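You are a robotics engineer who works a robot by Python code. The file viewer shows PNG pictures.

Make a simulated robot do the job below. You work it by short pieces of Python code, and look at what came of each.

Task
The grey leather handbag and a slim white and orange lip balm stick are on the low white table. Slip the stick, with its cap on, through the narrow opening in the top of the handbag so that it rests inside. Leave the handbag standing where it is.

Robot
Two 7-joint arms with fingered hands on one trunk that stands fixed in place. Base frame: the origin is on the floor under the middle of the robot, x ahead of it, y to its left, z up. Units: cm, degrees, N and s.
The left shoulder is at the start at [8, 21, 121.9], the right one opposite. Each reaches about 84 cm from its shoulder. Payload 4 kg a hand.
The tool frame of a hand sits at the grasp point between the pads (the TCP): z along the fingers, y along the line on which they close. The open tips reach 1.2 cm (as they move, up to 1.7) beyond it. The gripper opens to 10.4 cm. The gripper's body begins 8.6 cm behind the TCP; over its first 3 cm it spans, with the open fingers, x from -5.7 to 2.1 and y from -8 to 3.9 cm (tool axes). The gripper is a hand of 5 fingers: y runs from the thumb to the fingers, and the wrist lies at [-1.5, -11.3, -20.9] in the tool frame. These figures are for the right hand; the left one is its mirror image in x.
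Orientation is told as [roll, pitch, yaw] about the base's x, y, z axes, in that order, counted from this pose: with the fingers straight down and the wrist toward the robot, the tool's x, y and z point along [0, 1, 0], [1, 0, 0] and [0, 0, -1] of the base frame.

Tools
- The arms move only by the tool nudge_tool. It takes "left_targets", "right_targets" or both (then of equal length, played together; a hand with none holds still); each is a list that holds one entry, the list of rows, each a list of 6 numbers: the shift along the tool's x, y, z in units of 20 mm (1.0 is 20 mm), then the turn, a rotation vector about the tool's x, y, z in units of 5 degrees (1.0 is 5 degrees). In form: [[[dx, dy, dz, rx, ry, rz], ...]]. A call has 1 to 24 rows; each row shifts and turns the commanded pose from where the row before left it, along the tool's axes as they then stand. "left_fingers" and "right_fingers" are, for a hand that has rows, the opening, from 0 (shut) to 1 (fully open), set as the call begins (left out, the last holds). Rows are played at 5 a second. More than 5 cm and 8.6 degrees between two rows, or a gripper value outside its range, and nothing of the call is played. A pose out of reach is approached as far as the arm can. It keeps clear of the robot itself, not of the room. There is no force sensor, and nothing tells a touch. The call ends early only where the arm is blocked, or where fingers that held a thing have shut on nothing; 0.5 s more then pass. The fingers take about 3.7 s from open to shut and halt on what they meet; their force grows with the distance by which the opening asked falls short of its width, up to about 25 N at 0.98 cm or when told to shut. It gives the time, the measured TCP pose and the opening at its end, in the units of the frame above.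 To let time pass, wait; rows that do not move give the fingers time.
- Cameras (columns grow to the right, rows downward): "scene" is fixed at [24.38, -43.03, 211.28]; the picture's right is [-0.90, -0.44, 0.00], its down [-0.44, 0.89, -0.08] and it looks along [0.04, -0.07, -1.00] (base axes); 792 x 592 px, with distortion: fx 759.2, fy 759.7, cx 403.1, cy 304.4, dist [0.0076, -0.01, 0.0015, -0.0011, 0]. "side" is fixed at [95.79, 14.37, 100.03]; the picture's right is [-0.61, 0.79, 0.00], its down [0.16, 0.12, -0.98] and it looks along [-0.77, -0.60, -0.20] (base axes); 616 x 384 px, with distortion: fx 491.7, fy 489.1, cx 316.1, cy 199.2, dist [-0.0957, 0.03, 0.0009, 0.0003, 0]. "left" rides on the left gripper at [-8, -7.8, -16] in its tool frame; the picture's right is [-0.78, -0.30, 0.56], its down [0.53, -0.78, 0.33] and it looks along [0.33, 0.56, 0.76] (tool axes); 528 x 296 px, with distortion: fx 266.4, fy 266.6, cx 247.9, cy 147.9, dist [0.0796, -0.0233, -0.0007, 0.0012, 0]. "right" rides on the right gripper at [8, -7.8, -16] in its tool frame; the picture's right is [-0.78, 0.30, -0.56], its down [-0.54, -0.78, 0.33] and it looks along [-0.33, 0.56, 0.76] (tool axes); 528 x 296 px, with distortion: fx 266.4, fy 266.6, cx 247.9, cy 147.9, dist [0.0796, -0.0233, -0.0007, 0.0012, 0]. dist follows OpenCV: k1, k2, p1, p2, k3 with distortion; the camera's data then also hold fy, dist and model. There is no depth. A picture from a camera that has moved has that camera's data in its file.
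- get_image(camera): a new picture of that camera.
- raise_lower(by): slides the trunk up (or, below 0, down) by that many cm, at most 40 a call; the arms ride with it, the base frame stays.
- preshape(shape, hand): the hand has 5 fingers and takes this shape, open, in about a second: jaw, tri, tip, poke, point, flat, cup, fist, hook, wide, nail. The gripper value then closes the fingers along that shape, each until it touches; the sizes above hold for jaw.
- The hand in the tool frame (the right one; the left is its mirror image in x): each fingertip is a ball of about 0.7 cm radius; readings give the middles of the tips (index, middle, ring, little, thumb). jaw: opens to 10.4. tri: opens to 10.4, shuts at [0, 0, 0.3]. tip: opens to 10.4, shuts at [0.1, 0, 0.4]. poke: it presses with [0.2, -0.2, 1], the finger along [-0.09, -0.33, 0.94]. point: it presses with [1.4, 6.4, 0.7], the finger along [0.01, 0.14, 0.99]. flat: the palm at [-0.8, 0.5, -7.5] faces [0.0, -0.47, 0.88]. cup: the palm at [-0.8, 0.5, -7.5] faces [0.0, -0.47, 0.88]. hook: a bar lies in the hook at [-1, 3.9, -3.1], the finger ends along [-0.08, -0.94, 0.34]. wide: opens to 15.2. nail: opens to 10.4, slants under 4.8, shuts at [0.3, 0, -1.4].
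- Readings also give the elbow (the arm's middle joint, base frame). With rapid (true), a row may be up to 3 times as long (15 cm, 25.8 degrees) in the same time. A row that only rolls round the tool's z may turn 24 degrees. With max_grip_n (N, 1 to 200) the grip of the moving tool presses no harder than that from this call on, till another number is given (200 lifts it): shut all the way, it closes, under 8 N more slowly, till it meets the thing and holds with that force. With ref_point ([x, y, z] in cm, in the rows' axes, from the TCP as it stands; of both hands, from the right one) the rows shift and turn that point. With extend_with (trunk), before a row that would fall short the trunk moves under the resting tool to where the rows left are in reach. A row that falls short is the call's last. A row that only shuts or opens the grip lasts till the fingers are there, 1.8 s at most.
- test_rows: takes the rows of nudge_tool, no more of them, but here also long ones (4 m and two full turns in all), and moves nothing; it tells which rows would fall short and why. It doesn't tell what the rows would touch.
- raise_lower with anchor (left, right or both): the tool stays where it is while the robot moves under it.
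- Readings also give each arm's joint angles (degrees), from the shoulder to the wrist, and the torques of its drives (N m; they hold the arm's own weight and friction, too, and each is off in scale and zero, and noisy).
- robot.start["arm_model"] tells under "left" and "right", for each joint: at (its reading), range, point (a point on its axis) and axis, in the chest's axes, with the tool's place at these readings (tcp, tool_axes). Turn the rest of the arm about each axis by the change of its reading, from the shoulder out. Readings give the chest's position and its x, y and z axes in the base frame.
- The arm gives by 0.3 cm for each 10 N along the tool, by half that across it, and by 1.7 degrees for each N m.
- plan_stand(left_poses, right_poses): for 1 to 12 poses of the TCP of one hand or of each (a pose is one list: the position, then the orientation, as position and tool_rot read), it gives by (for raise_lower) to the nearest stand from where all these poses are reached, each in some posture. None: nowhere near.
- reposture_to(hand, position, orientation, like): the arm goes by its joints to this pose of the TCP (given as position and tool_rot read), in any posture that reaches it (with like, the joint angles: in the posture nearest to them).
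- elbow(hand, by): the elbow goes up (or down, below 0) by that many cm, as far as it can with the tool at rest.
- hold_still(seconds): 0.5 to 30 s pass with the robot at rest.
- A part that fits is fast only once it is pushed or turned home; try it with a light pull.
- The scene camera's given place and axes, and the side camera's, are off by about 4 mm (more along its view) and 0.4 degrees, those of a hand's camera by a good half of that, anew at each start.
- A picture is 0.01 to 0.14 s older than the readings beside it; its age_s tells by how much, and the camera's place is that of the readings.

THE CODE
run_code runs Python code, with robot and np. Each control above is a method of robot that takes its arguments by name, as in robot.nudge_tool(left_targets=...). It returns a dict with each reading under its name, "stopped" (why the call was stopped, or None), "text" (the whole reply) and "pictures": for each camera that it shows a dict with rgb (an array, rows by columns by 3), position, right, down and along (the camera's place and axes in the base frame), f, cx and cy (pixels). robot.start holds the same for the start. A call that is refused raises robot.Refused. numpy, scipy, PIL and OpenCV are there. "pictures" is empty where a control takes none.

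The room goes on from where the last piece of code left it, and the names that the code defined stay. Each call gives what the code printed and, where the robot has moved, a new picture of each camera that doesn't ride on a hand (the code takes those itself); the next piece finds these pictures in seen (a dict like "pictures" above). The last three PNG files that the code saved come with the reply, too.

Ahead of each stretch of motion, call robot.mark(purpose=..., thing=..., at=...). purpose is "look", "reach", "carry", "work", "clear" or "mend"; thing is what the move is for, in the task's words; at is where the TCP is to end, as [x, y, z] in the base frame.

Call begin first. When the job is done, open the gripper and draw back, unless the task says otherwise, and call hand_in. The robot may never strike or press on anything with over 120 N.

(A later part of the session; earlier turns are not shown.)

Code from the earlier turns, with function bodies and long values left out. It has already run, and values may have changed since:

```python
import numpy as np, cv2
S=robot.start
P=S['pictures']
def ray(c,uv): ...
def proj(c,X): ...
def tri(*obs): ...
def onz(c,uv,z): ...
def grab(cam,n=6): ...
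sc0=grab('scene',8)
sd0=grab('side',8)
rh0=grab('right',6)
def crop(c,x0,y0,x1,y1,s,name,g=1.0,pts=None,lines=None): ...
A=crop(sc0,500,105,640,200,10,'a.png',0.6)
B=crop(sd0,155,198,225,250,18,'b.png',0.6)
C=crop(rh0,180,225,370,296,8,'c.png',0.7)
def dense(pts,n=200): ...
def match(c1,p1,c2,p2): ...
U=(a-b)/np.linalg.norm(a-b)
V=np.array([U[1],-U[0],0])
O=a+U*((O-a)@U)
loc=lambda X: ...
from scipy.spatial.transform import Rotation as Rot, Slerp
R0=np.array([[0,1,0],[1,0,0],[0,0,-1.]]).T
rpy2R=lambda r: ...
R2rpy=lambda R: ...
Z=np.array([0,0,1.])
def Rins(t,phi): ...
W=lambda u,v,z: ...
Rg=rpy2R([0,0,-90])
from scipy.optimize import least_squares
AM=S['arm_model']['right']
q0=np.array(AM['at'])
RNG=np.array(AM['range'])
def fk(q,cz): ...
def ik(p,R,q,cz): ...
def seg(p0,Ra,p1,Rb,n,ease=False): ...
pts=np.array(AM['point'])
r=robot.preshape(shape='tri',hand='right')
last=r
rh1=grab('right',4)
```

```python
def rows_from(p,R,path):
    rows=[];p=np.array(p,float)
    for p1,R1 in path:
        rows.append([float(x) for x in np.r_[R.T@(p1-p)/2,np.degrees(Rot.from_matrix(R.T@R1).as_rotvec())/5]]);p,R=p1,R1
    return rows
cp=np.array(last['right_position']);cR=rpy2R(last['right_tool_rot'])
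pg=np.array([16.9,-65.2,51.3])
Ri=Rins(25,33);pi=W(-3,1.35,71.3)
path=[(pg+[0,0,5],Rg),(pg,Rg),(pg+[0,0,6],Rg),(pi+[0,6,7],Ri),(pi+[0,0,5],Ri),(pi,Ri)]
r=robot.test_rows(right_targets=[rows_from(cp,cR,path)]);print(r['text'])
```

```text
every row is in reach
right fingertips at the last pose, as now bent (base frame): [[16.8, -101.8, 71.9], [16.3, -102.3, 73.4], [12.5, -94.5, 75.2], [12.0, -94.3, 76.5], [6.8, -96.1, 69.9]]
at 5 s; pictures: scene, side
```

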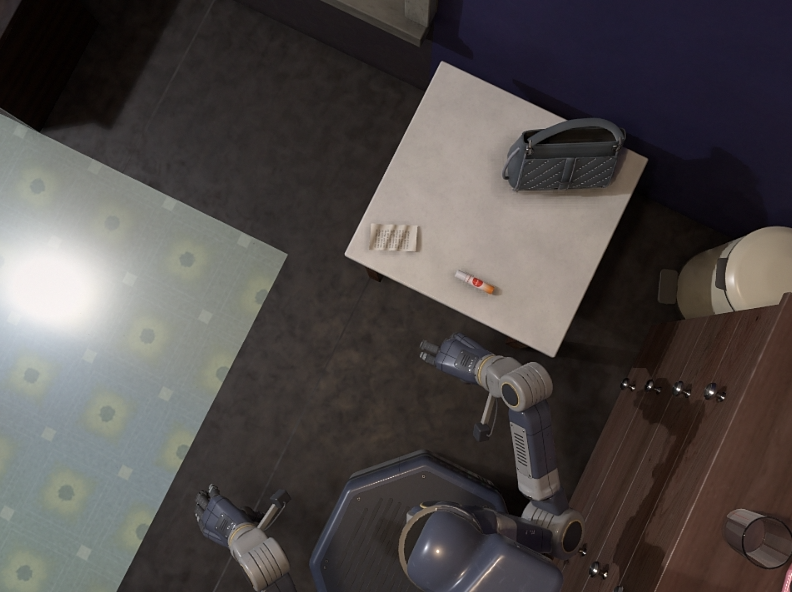

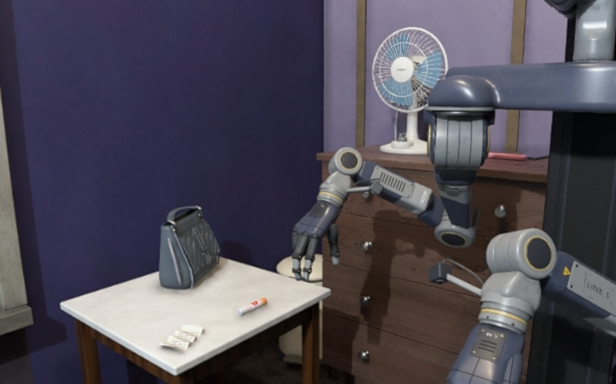

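```python
def show(r):
    for k in ['stopped','clock','right_position','right_tool_rot','right_finger_gap','right_fingertips','right_joint angles','right_joint torques','right_elbow','chest position']: print(k,r.get(k))
def go(path,**kw):
    global cp,cR,last
    r=robot.nudge_tool(right_targets=[rows_from(cp,cR,path)],**kw)
    cp,cR=path[-1]; last=r; show(r); return r
robot.mark(purpose="reach",thing="lip balm stick",at=[16.9,-65.2,51.3])
r=go(seg(cp,cR,pg+[0,0,4.5],Rg,15,ease=True),right_fingers=0.38)
rh2=grab('right',4); sc2=grab('scene',4); sd2=grab('side',4)
_=crop(rh2,0,0,528,296,3,'a.png',0.9)
_=crop(sd2,210,250,310,330,10,'b.png',0.9,pts=np.array(r['right_position'])+np.array(r['right_fingertips'])@rpy2R(r['right_tool_rot']).T)
_=crop(sc2,430,235,540,325,10,'c.png',0.9,pts=np.array(r['right_position'])+np.array(r['right_fingertips'])@rpy2R(r['right_tool_rot']).T)
```

```text
stopped None
clock 9.2
right_position [16.89, -65.06, 55.66]
right_tool_rot [0.2, -0.1, -90.0]
right_finger_gap 4.0
right_fingertips [[0.93, 2.67, 0.42], [-0.9, 2.61, 0.29], [-2.49, -0.68, -5.53], [-3.68, -0.78, -6.22], [0.01, -2.85, 0.26]]
right_joint angles [-51.3, -33.5, 109.3, 97.3, 10.0, -77.0, 38.4]
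right_joint torques [-0.38, -8.5, 3.17, 4.84, -0.36, 0.74, -0.01]
right_elbow [-3.41, -32.16, 66.54]
chest position [0.16, -0.11, 91.85]
at 9 s; pictures: scene, side, a.png, b.png, c.png
```

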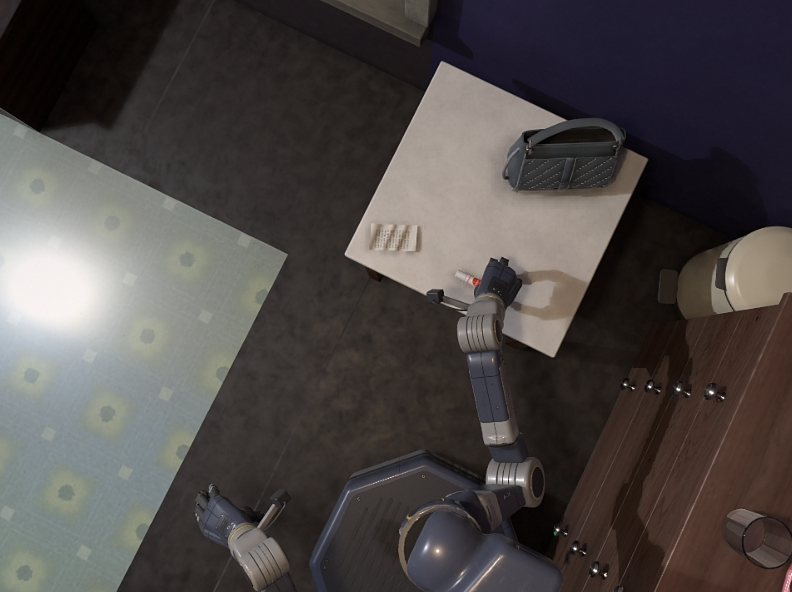

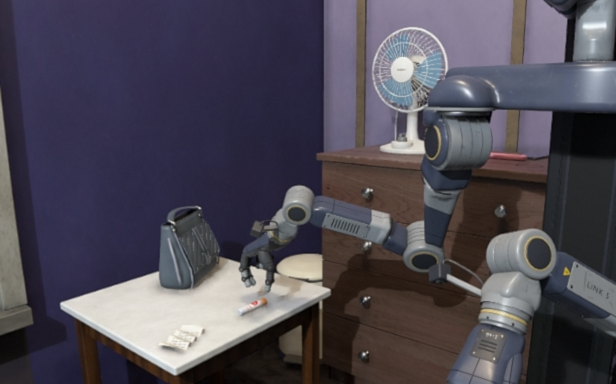

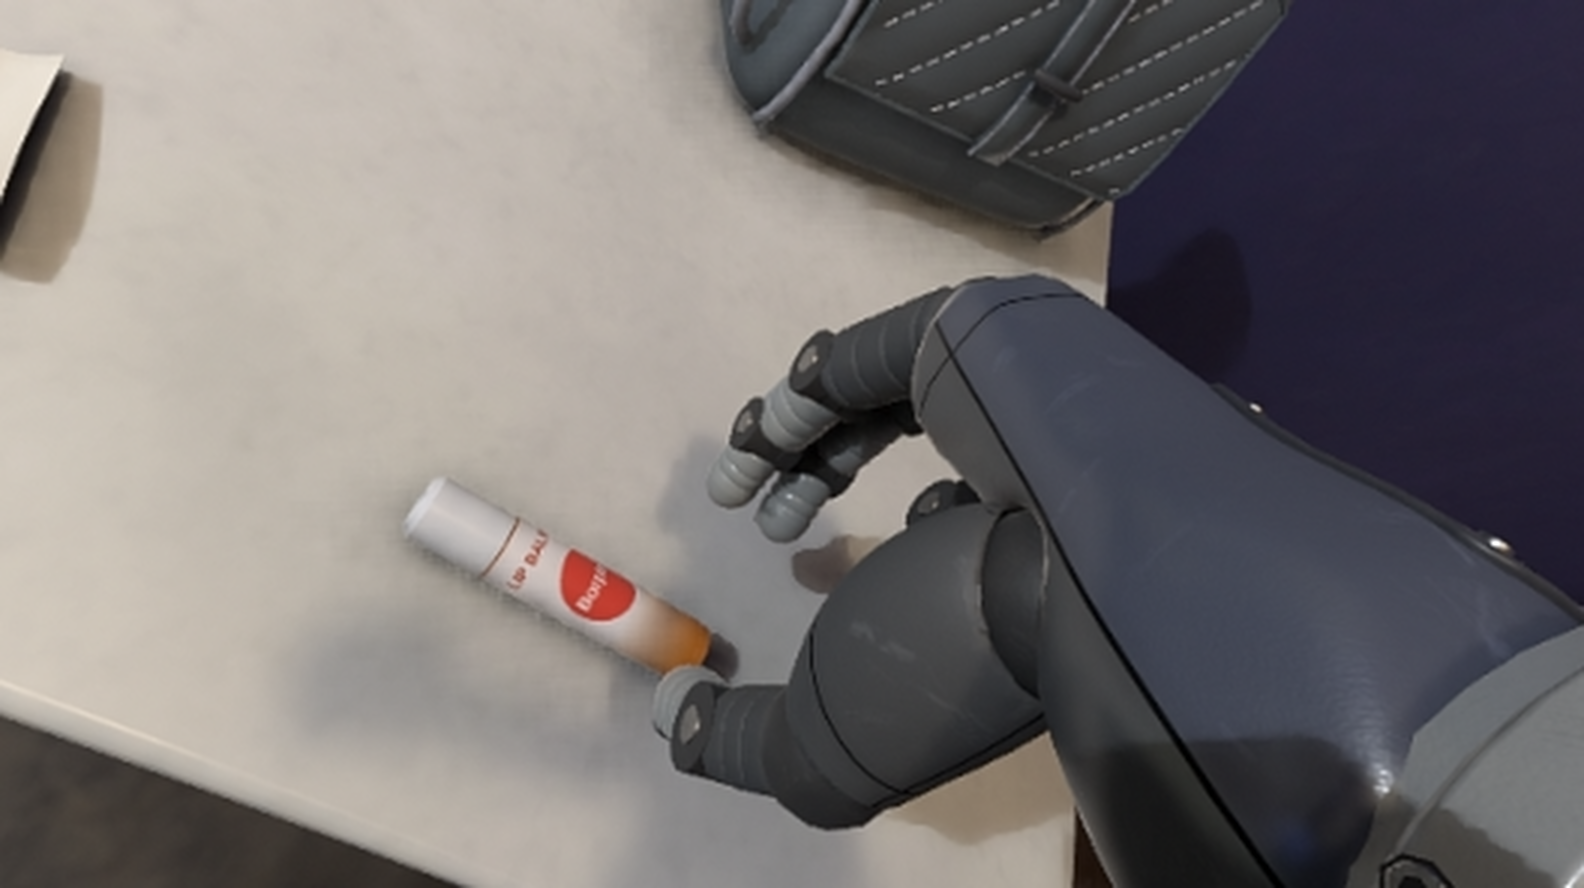

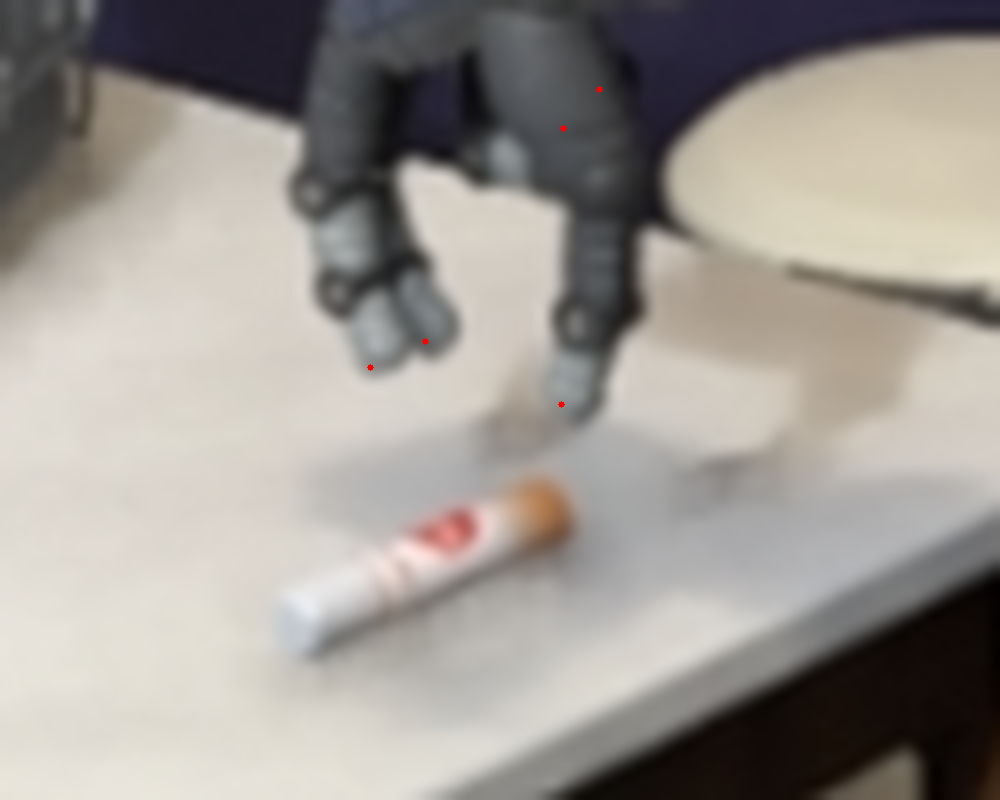

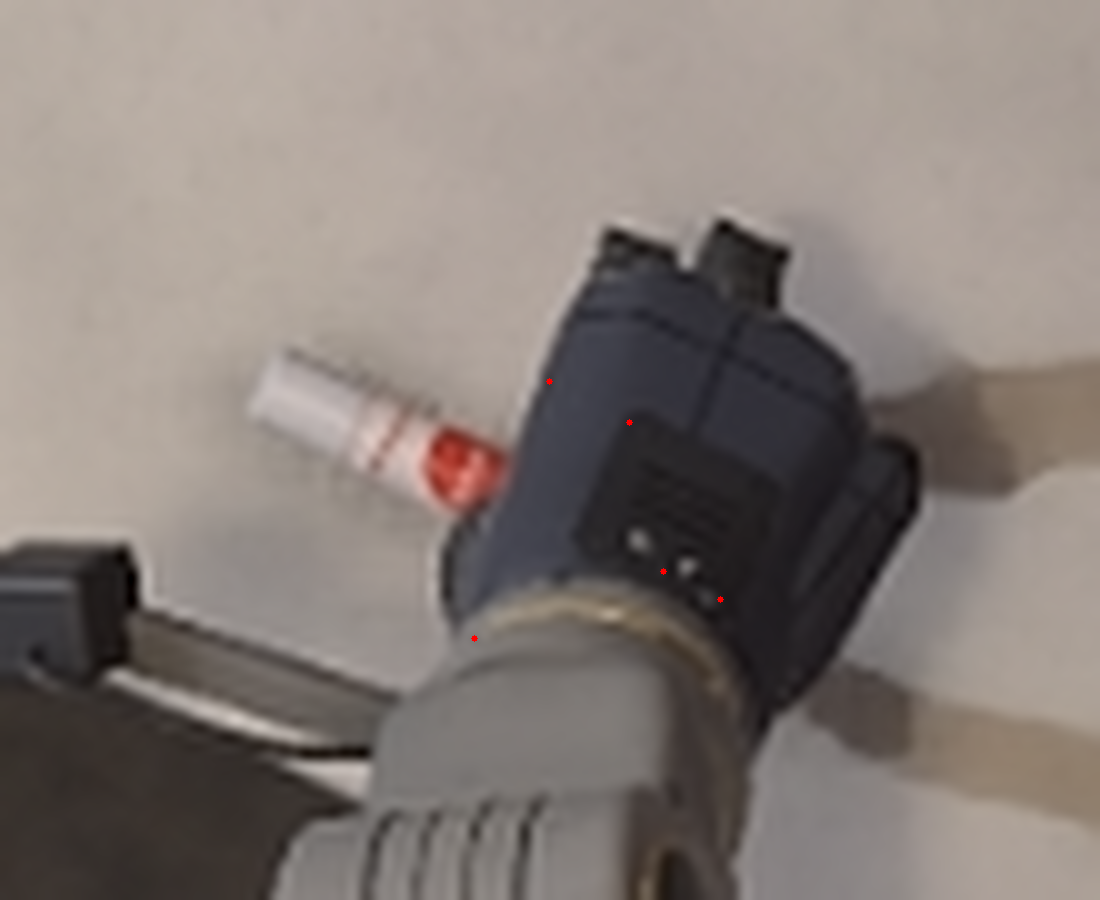

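```python
r2_=last
tipsW=lambda r:np.array(r['right_position'])+np.array(r['right_fingertips'])@rpy2R(r['right_tool_rot']).T
D=crop(rh2,125,140,285,255,9,'a.png',1.0,pts=tipsW(last))
E=crop(rh1,240,240,370,296,10,'b.png',1.0)
F=crop(rh2,235,0,435,100,7,'c.png',0.7)
for c in (rh0,rh1,rh2): print(c['position'],c['along'])
```

```text
[  8.88 -38.72 109.84] [ 0.55 -0.33 -0.76]
[  8.91 -38.79  79.84] [ 0.55 -0.33 -0.76]
[ 24.94 -57.25  71.8 ] [-0.33 -0.56 -0.76]
at 9 s; pictures: a.png, b.png, c.png
```

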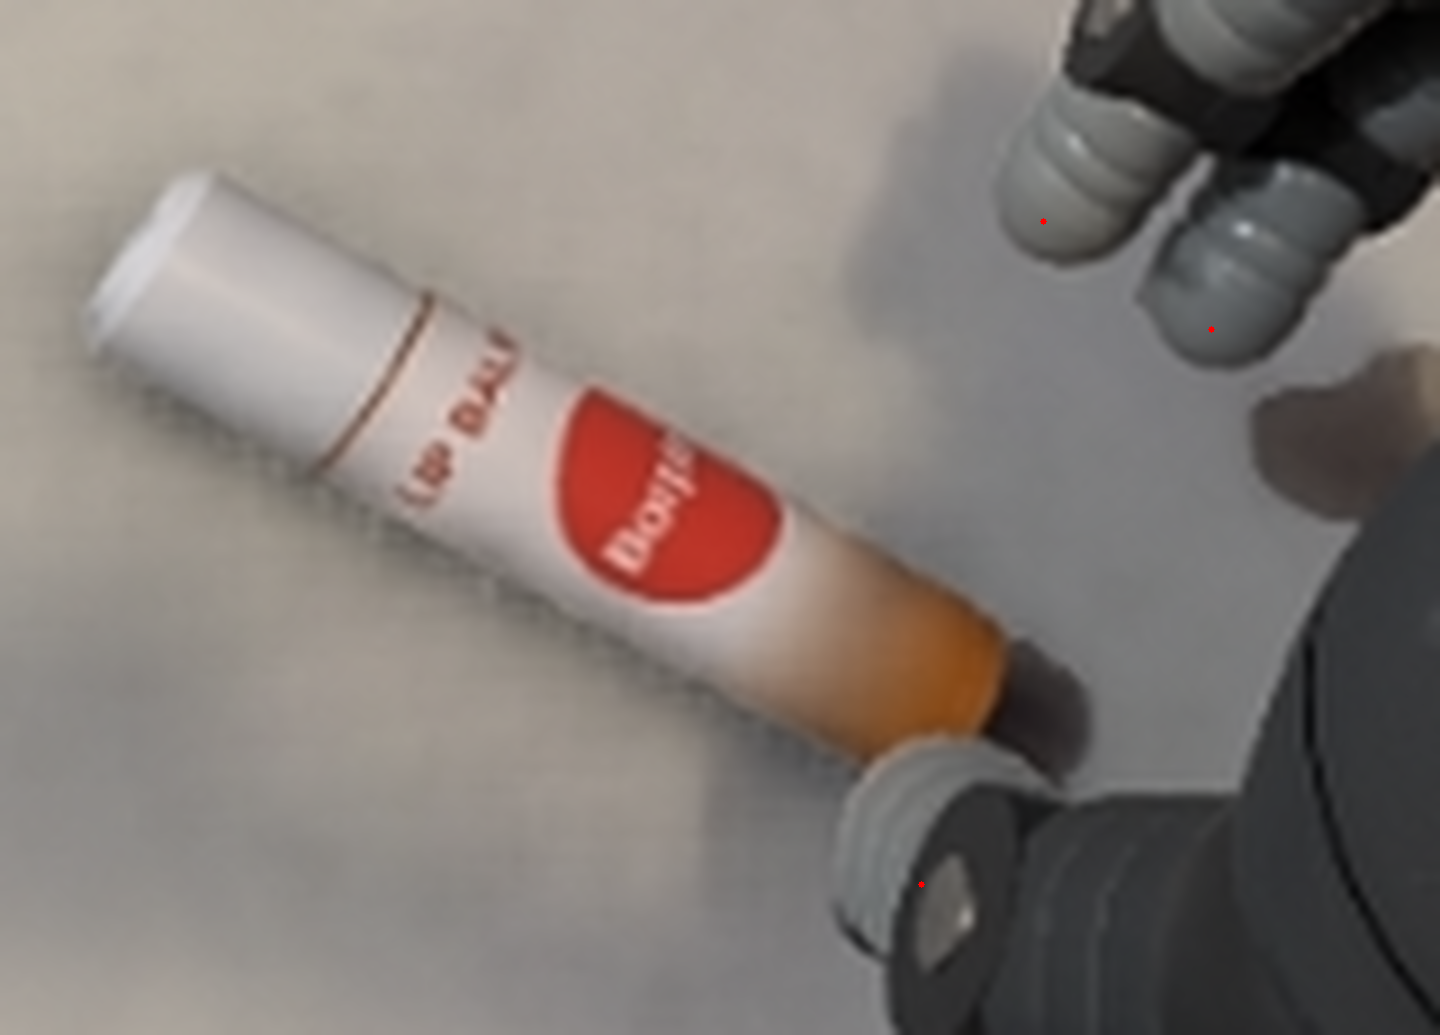

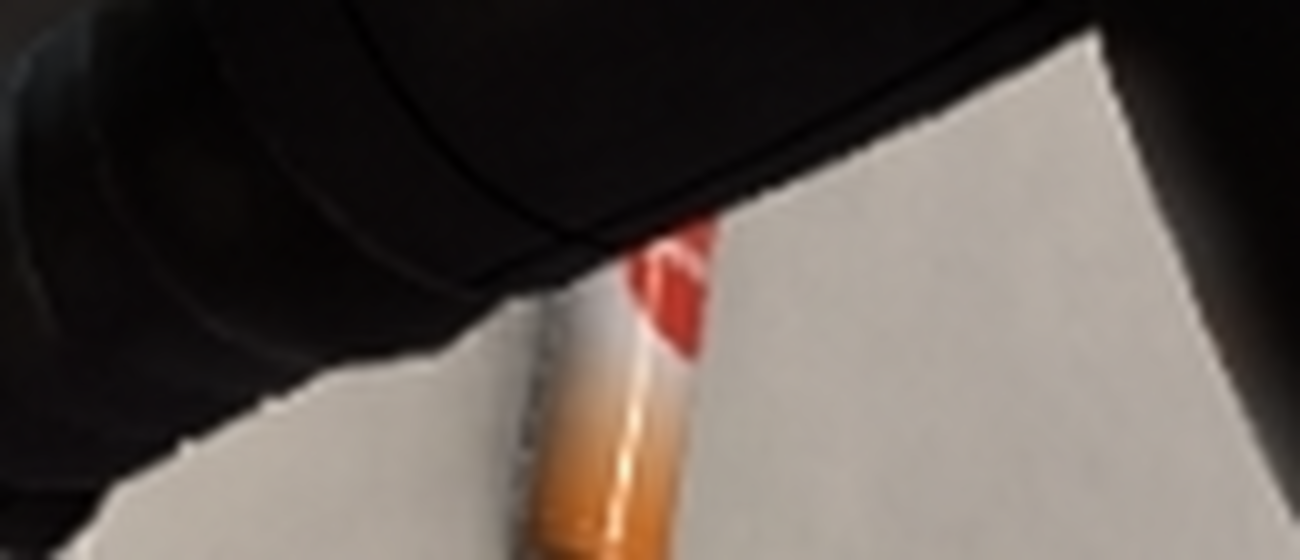

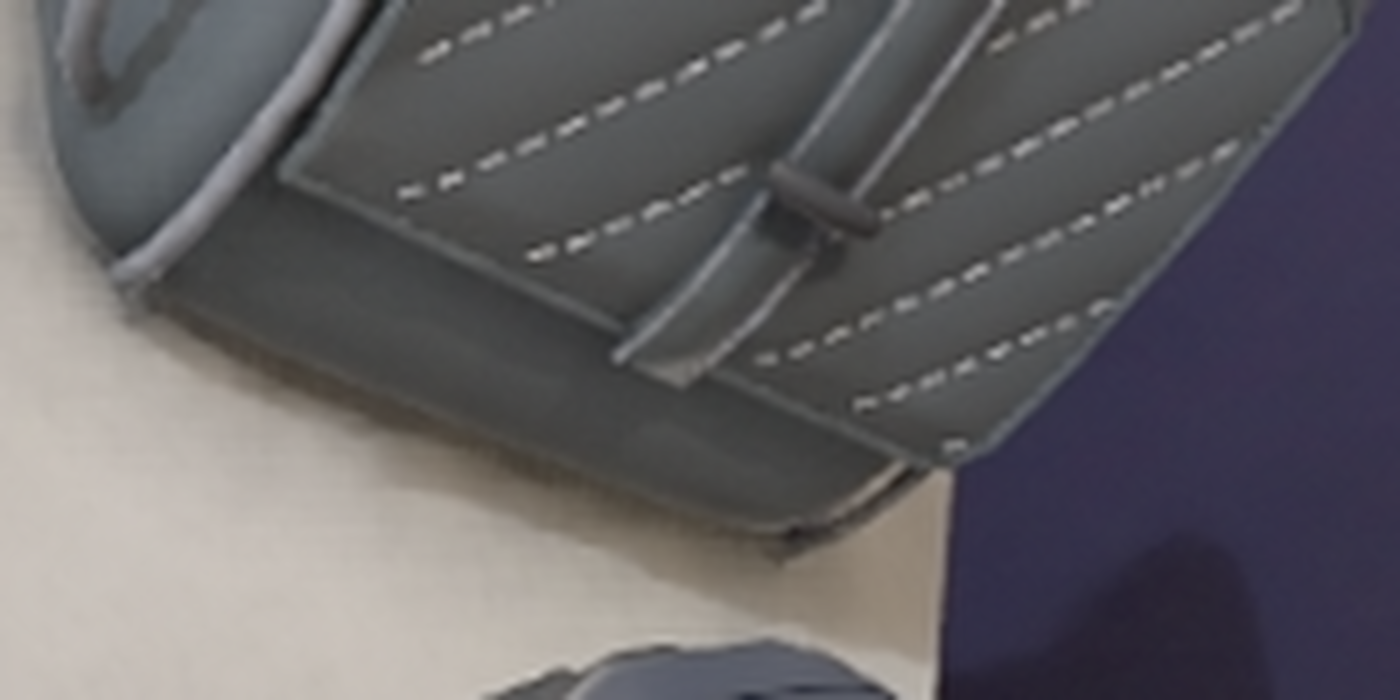

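```python
mk=lambda x0,y0,s:(lambda x,y:(x0+(x+.5)/s-.5,y0+(y+.5)/s-.5))
SD2=mk(210,250,10);SC2=mk(430,235,10);H3=mk(0,0,3)
cams={'sc':(sc0,0),'sd':(sd0,1),'r0':(rh0,2),'r1':(rh1,2),'r2':(rh2,2)}
obs={
'capline':[('r2',D(373,383),.4),('r0',C(243,226),.6),('sc',SC2(367,425),.6),('sd',SD2(368,587),.7)],
'capend':[('r2',D(143,255),.6),('r0',C(272,152),.5),('sc',SC2(265,387),.5),('sd',SD2(297,630),.6)],
'orange':[('r2',D(955,717),1.),('r0',C(143,470),.5),('sc',SC2(628,555),.5),('sd',SD2(553,507),.6),('r1',E(598,575),1.5)],
'mat':[('sc',(287,256),.8),('r0',H3(548,441),.6),('r1',H3(638,360),.6)],
'flower':[('sc',(186,258),1),('r0',H3(474,96),.8),('r1',H3(455,37),30)],
'flower2':[('r0',H3(538,276),.6),('r1',H3(619,168),.6)],
'flower3':[('r0',H3(595,188),.6),('r1',H3(678,71),.6)],
'leg':[('r0',H3(490,611),.6),('r1',H3(579,561),.6)],
'tc1':[('sc',(345,255),1),('sd',(176,369),1.5),('r0',H3(668,452),1)],
'tc2':[('sc',(442,61),1),('sd',(60,304),1.2)],
'tc3':[('sc',(554,356),1),('sd',(330,290),1.2)],
'corner':[('sc',A(228,280),.7),('sd',B(112,480),.7),('r0',C(1410,545),1.)],
'pipe':[('sc',A(190,432),.5),('sd',B(243,722),.5),('r0',C(1268,533),.7)],
'ring1':[('sc',A(302,385),.7),('sd',B(300,435),.7)],
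'ring2':[('sc',A(1203,360),.7),('sd',B(790,175),.7)],
'keeper':[('sc',A(660,785),.8),('r2',F(825,198),.8),('sd',(140+402/6-.42,190+368/6-.42),1.)],
'st1':[('sc',A(1037,812),.7),('r2',F(955,443),.5)],
'st2':[('sc',A(243,797),.8),('r2',F(425,55),.8)],
}
tw=tipsW(r2_)
known=[('r2',tw[0],D(1068,195),2.),('r2',tw[1],D(1222,300),2.),('sd',tw[0],SD2(382,350),.8),('sd',tw[1],SD2(437,328),.8),('sd',tw[4],SD2(573,392),.8)]
def corr(c,e):
    Rm=np.array([c['right'],c['down'],c['along']]).T
    u,_,vt=np.linalg.svd(Rm);Rm=u@vt
    d=dict(c);d['position']=c['position']+Rm@e[:3];R=Rm@Rot.from_rotvec(np.radians(e[3:])).as_matrix()
    d['right'],d['down'],d['along']=R.T;return d
def BA(verbose=True):
    names=list(obs);hk=[k for k in cams if cams[k][1]==2]
    X0=np.array([tri(*[(cams[k][0],uv) for k,uv,s in obs[n]])[0] for n in names])
    sig=np.r_[[.4,.4,.7,.4,.4,.4]*2,[.25,.25,.35,.25,.25,.25],[.05,.05,.05,.08,.08,.08]*len(hk)];m=len(sig)
    def cc(x):
        return {k:corr(c,x[6*g:6*g+6]+(x[18+6*hk.index(k):24+6*hk.index(k)] if g==2 else 0)) for k,(c,g) in cams.items()}
    def f(x):
        K=cc(x);X=x[m:].reshape(-1,3);r=[x[:m]/sig]
        for n,p in zip(names,X):
            for k,uv,s in obs[n]: r.append((proj(K[k],p)[0]-uv)/s)
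            if n in('mat','flower2','flower3','leg'): r.append([(p[2]-0.1)/.25])
        for k,p,uv,s in known: r.append((proj(K[k],p)[0]-uv)/s)
        return np.concatenate(r)
    s=least_squares(f,np.r_[np.zeros(m),X0.ravel()],loss='soft_l1',f_scale=1.5)
    K=cc(s.x);X=dict(zip(names,s.x[m:].reshape(-1,3)))
    sdv=np.sqrt(np.diag(np.linalg.inv(s.jac.T@s.jac)))[m:].reshape(-1,3)
    if verbose:
        print(s.x[:18].reshape(3,6))
        for n,e in zip(names,sdv): print(n,X[n],e,[(k,(proj(K[k],X[n])[0]-uv).round(1).tolist()) for k,uv,_ in obs[n]])
        print([(k,(proj(K[k],p)[0]-uv).round(1).tolist()) for k,p,uv,_ in known])
    return K,X,s.x[:18].reshape(3,6)
del obs['flower']
K,X,EE=BA()
dd=np.linalg.norm(X['capline']-K['r2']['position'])
a=ray(K['r2'],D(432,290))[1];b=ray(K['r2'],D(313,476))[1];print('diam',dd*np.linalg.norm(a-b))
for z in(X['capline'][2],):print(onz(K['r2'],D(143,255),z),onz(K['r2'],D(373,383),z),onz(K['r2'],D(955,717),z))
```

```text
[[-0.29  0.23  0.12 -0.04 -0.21  0.18]
 [-0.1   0.1   0.34 -0.13 -0.11  0.07]
 [-0.06  0.26  0.2  -0.02 -0.04 -0.17]]
capline [ 21.39 -64.87  51.14] [0.1  0.12 0.23] [('r2', [0.1, -0.0]), ('r0', [0.1, 0.2]), ('sc', [-0.6, 0.6]), ('sd', [-0.3, 0.3])]
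capend [ 23.55 -64.94  50.94] [0.1  0.12 0.21] [('r2', [-0.2, 0.1]), ('r0', [-0.1, -0.0]), ('sc', [0.5, -0.2]), ('sd', [-0.1, -0.2])]
orange [ 15.09 -64.81  51.13] [0.11 0.11 0.18] [('r2', [-0.4, -0.4]), ('r0', [0.7, 0.3]), ('sc', [-0.1, 0.9]), ('sd', [0.0, -0.1]), ('r1', [-1.0, -0.2])]
mat [ 67.92 -55.68   0.11] [0.33 0.3  0.24] [('sc', [0.7, -1.0]), ('r0', [-0.3, -0.3]), ('r1', [-0.3, -0.2])]
flower2 [ 92.43 -41.72   0.08] [0.55 0.39 0.25] [('r0', [0.0, 0.3]), ('r1', [0.0, -0.3])]
flower3 [116.06 -41.45   0.1 ] [0.7  0.47 0.25] [('r0', [-0.1, -0.1]), ('r1', [0.1, 0.1])]
leg [ 41.42 -60.25   0.1 ] [0.28 0.27 0.25] [('r0', [-0.1, -0.2]), ('r1', [0.1, 0.1])]
tc1 [ 46.69 -58.06  49.57] [0.21 0.23 0.33] [('sc', [0.1, 0.1]), ('sd', [-0.5, -0.2]), ('r0', [-0.2, -0.0])]
tc2 [  46.84 -105.88   49.44] [0.26 0.39 0.48] [('sc', [-0.1, -0.1]), ('sd', [0.2, 0.0])]
tc3 [ -2.75 -58.28  49.69] [0.27 0.24 0.43] [('sc', [0.0, 0.2]), ('sd', [-0.3, 0.0])]
corner [ 24.15 -92.77  67.66] [0.17 0.24 0.28] [('sc', [-0.0, 0.1]), ('sd', [0.3, 0.5]), ('r0', [1.2, -0.2])]
pipe [ 23.51 -90.88  64.35] [0.15 0.2  0.22] [('sc', [0.0, -0.2]), ('sd', [0.2, -0.0]), ('r0', [-0.2, -0.2])]
ring1 [ 21.99 -91.34  68.25] [0.19 0.23 0.28] [('sc', [0.0, 0.0]), ('sd', [-0.1, -0.0])]
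ring2 [  6.66 -99.38  68.28] [0.22 0.27 0.31] [('sc', [0.1, 0.2]), ('sd', [-0.3, -0.0])]
keeper [ 11.77 -90.46  58.26] [0.19 0.25 0.22] [('sc', [-0.4, -0.4]), ('r2', [0.1, 0.5]), ('sd', [-0.7, -1.3])]
st1 [  4.21 -94.35  55.33] [0.21 0.24 0.23] [('sc', [-0.3, -0.4]), ('r2', [0.1, 0.2])]
st2 [ 19.18 -86.79  57.07] [0.16 0.25 0.23] [('sc', [-0.1, -0.1]), ('r2', [0.0, 0.0])]
[('r2', [-1.6, -0.7]), ('r2', [0.1, -0.1]), ('sd', [0.1, 0.4]), ('sd', [0.1, 0.1]), ('sd', [0.2, -0.1])]
diam 1.8290504249594444
[ 23.55 -64.88  51.14] [ 21.39 -64.87  51.14] [ 15.05 -64.79  51.14]
at 9 s; pictures: none, as the robot has not moved
```

```python
off=cp-np.array(last['right_position'])
robot.mark(purpose="reach",thing="lip balm stick",at=[17.3,-64.95,51.2])
Rg2=rpy2R([0,0,-90.5])
r=go(seg(cp,cR,np.array([17.3,-64.95,51.22])+off,Rg2,6,ease=True))
r3_=r
rh3=grab('right',4); sd3=grab('side',4)
k3=corr(rh3,EE[2]);ks=corr(sd3,EE[1])
G=crop(k3,115,130,295,265,8,'a.png',1.0,pts=np.r_[tipsW(r),[X['capline'],X['capend'],X['orange']]])
_=crop(ks,220,270,290,330,14,'b.png',0.9,pts=tipsW(r))
```

```text
stopped None
clock 10.8
right_position [17.19, -65.07, 51.3]
right_tool_rot [0.1, -0.1, -90.5]
right_finger_gap 4.0
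right_fingertips [[0.93, 2.67, 0.42], [-0.9, 2.61, 0.29], [-2.49, -0.68, -5.53], [-3.68, -0.78, -6.22], [0.01, -2.85, 0.26]]
right_joint angles [-49.9, -29.6, 106.0, 92.1, 5.9, -70.1, 39.6]
right_joint torques [0.09, -6.94, 2.46, 5.77, -0.5, 0.58, 0.02]
right_elbow [-2.81, -30.7, 65.51]
chest position [0.16, -0.11, 91.85]
at 11 s; pictures: scene, side, a.png, b.png
```

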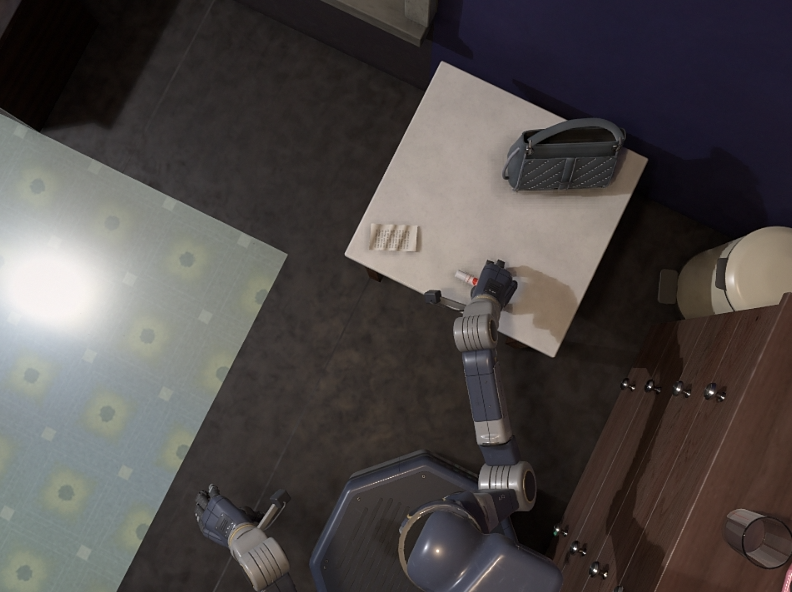

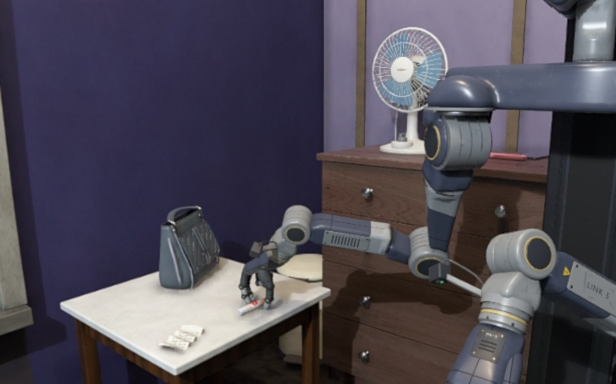

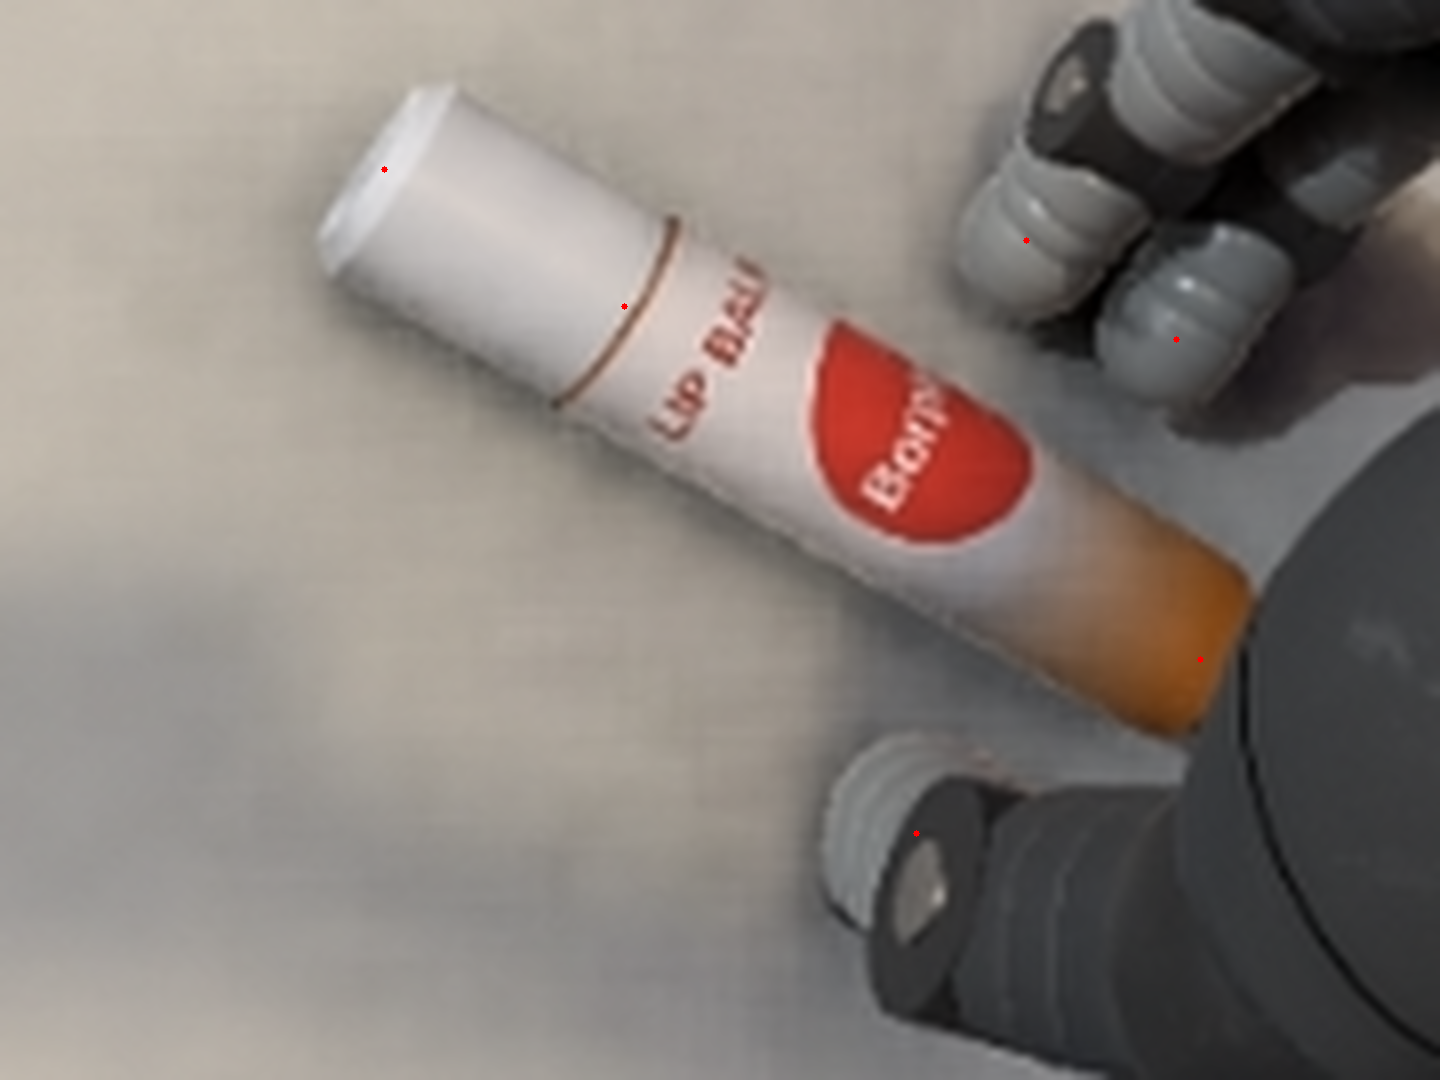

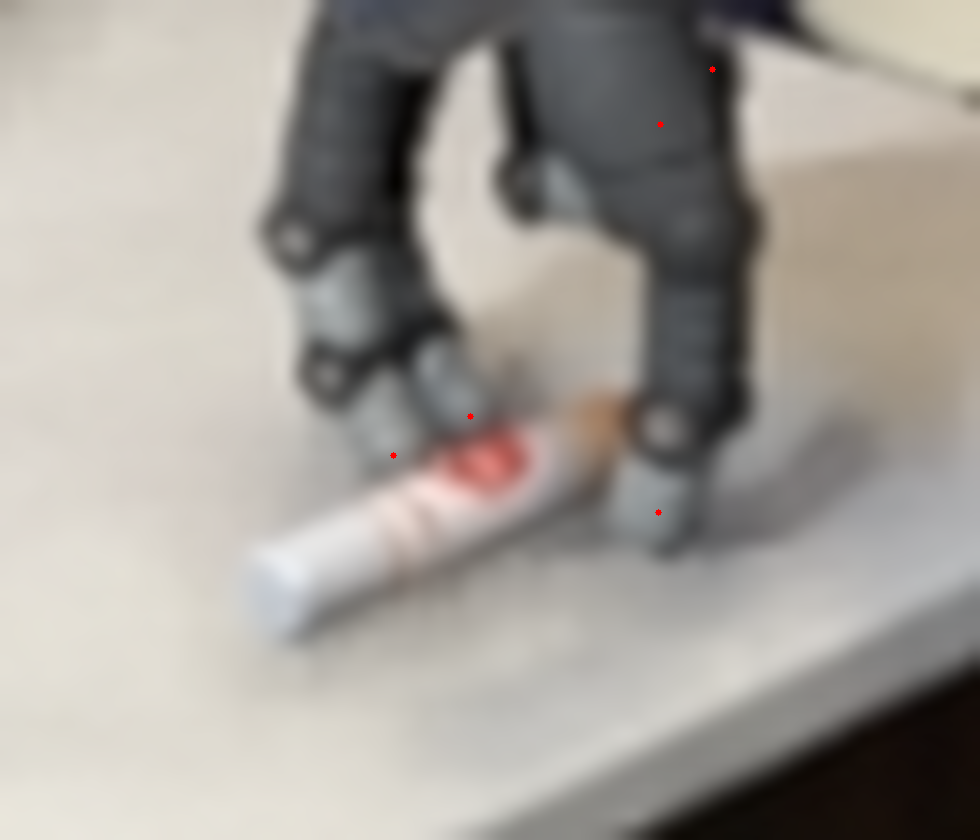

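```python
cams['r3']=(rh3,2)
obs['capline'].append(('r3',G(613,312),.4));obs['capend'].append(('r3',G(372,167),.7));obs['orange'].append(('r3',G(1222,668),1.))
obs['B']=[('r2',D(622,560),.4),('r3',G(880,494),.4)]
obs['P']=[('r2',D(442,458),.4),('r3',G(693,387),.4)]
K,X,EE=BA(False);print(EE)
tl=lambda r,p:(np.array(p)-r['right_position'])@rpy2R(r['right_tool_rot'])
for n in('capend','capline','orange','B','P'):print(n,X[n],tl(r3_,X[n]))
```

```text
[[-0.31  0.23  0.14 -0.05 -0.21  0.18]
 [-0.12  0.11  0.34 -0.12 -0.11  0.02]
 [-0.04  0.25  0.24 -0.03 -0.07 -0.16]]
capend [ 23.58 -64.93  50.95] [ 6.38 -0.2   0.36]
capline [ 21.39 -64.86  51.08] [ 4.2  -0.24  0.22]
orange [ 15.08 -64.75  51.28] [-2.11 -0.3   0.02]
B [ 18.94 -64.26  51.93] [ 1.75 -0.82 -0.62]
P [ 20.66 -64.41  51.57] [ 3.46 -0.69 -0.27]
at 11 s; pictures: none, as the robot has not moved
```

```python
robot.mark(purpose="reach",thing="lip balm stick",at=[17.2,-65.05,51.3])
r=go([(cp,cR)],right_fingers=0.0,max_grip_n=8)
r4_=r
rh4=grab('right',4)
k4=corr(rh4,EE[2])
G=crop(k4,115,130,295,265,8,'a.png',1.0,pts=np.r_[tipsW(r),[X['capline'],X['capend'],X['orange']]])
```

```text
stopped None
clock 12.9
right_position [17.2, -65.03, 51.34]
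right_tool_rot [0.1, -0.1, -90.5]
right_finger_gap 1.27
right_fingertips [[0.74, 1.18, 0.36], [-0.93, 1.03, 0.4], [-2.51, -0.68, -5.97], [-3.59, -0.74, -6.58], [0.12, -1.71, 0.25]]
right_joint angles [-49.9, -29.6, 106.0, 92.2, 5.9, -70.2, 39.6]
right_joint torques [-0.33, -7.45, 2.66, 5.21, -0.4, 0.58, 0.06]
right_elbow [-2.81, -30.7, 65.51]
chest position [0.16, -0.1, 91.85]
at 13 s; pictures: scene, side, a.png
```

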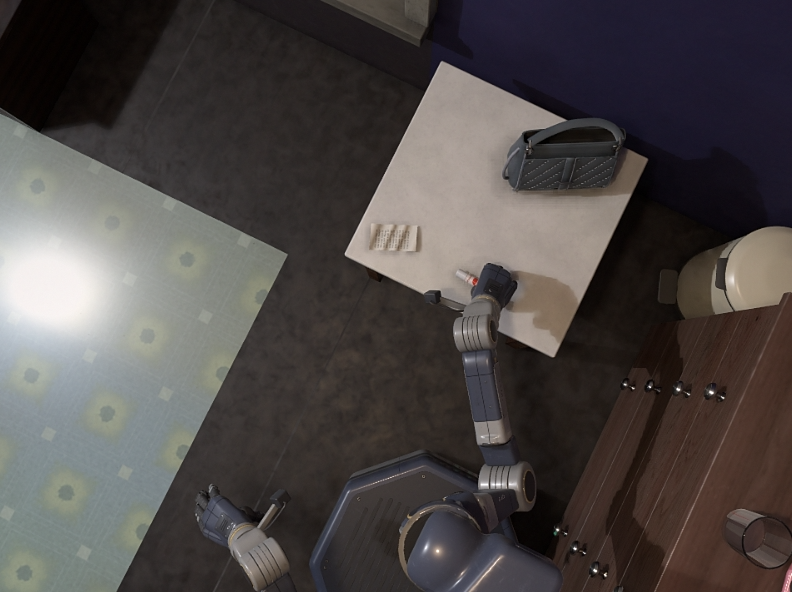

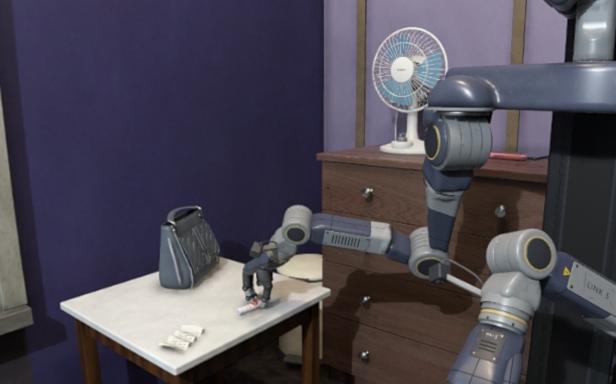

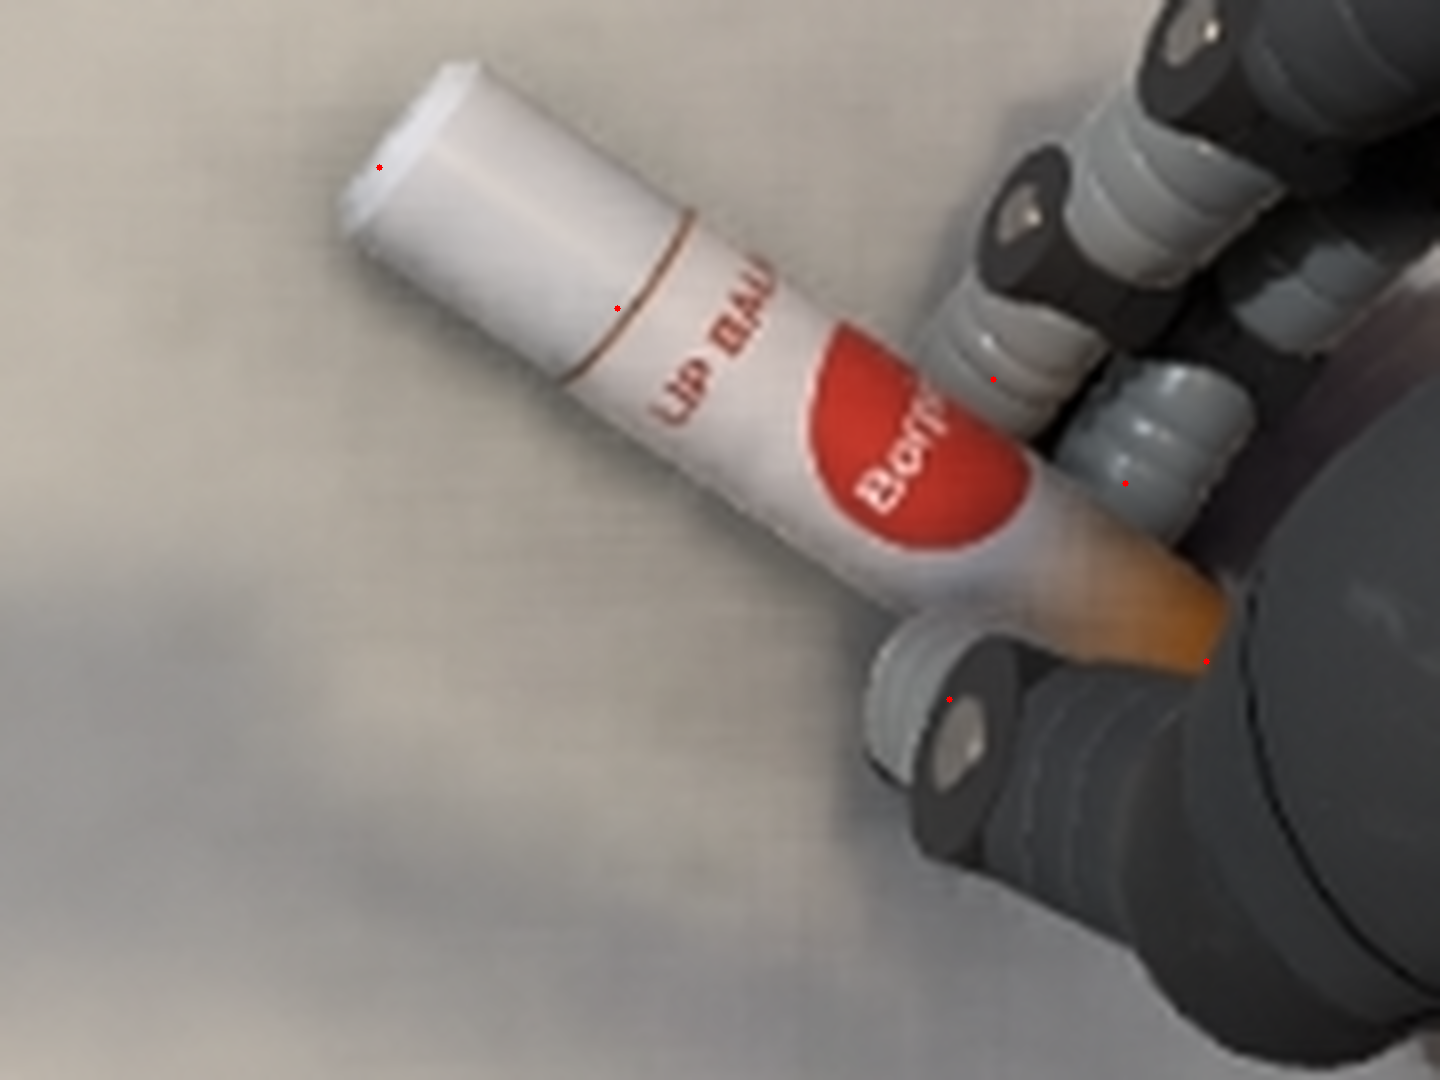

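```python
kc,kd=K['sc'],K['sd']
zr=67.55
a=onz(kc,A(400,387),zr);b=onz(kc,A(1140,360),zr)
U=(a-b)/np.linalg.norm(a-b); V=np.array([U[1],-U[0],0])
O=(X['ring1']+X['ring2'])/2; O=a+U*((O-a)@U); print(O,U)
print(loc([onz(kc,A(300,272),zr),onz(kc,A(930,230),zr)]))
robot.mark(purpose="carry",thing="lip balm stick",at=[float(x) for x in W(-3.5,1.35,71.2)])
r=go([(cp+[0,0,h],cR) for h in (0.6,1.5,2.8,4.2,5.5)])
r5_=r
rh5=grab('right',4)
k5=corr(rh5,EE[2])
G=crop(k5,115,130,295,265,8,'a.png',1.0,pts=tipsW(r))
```

```text
[ 14.43 -95.52  67.55] [0.88 0.47 0.  ]
[[ 8.46  2.34 67.55]
 [-3.75  2.71 67.55]]
stopped None
clock 14.3
right_position [17.24, -64.95, 56.87]
right_tool_rot [0.1, -0.2, -90.4]
right_finger_gap 1.27
right_fingertips [[0.94, 1.16, 0.41], [-0.93, 1.03, 0.4], [-2.44, -0.47, -6.48], [-3.69, -0.63, -7.08], [0.06, -1.73, 0.23]]
right_joint angles [-53.0, -34.7, 110.5, 98.4, 10.3, -79.6, 39.5]
right_joint torques [-0.68, -8.67, 3.18, 4.82, -0.38, 0.64, 0.08]
right_elbow [-3.54, -33.03, 66.59]
chest position [0.15, -0.19, 91.88]
at 14 s; pictures: scene, side, a.png
```

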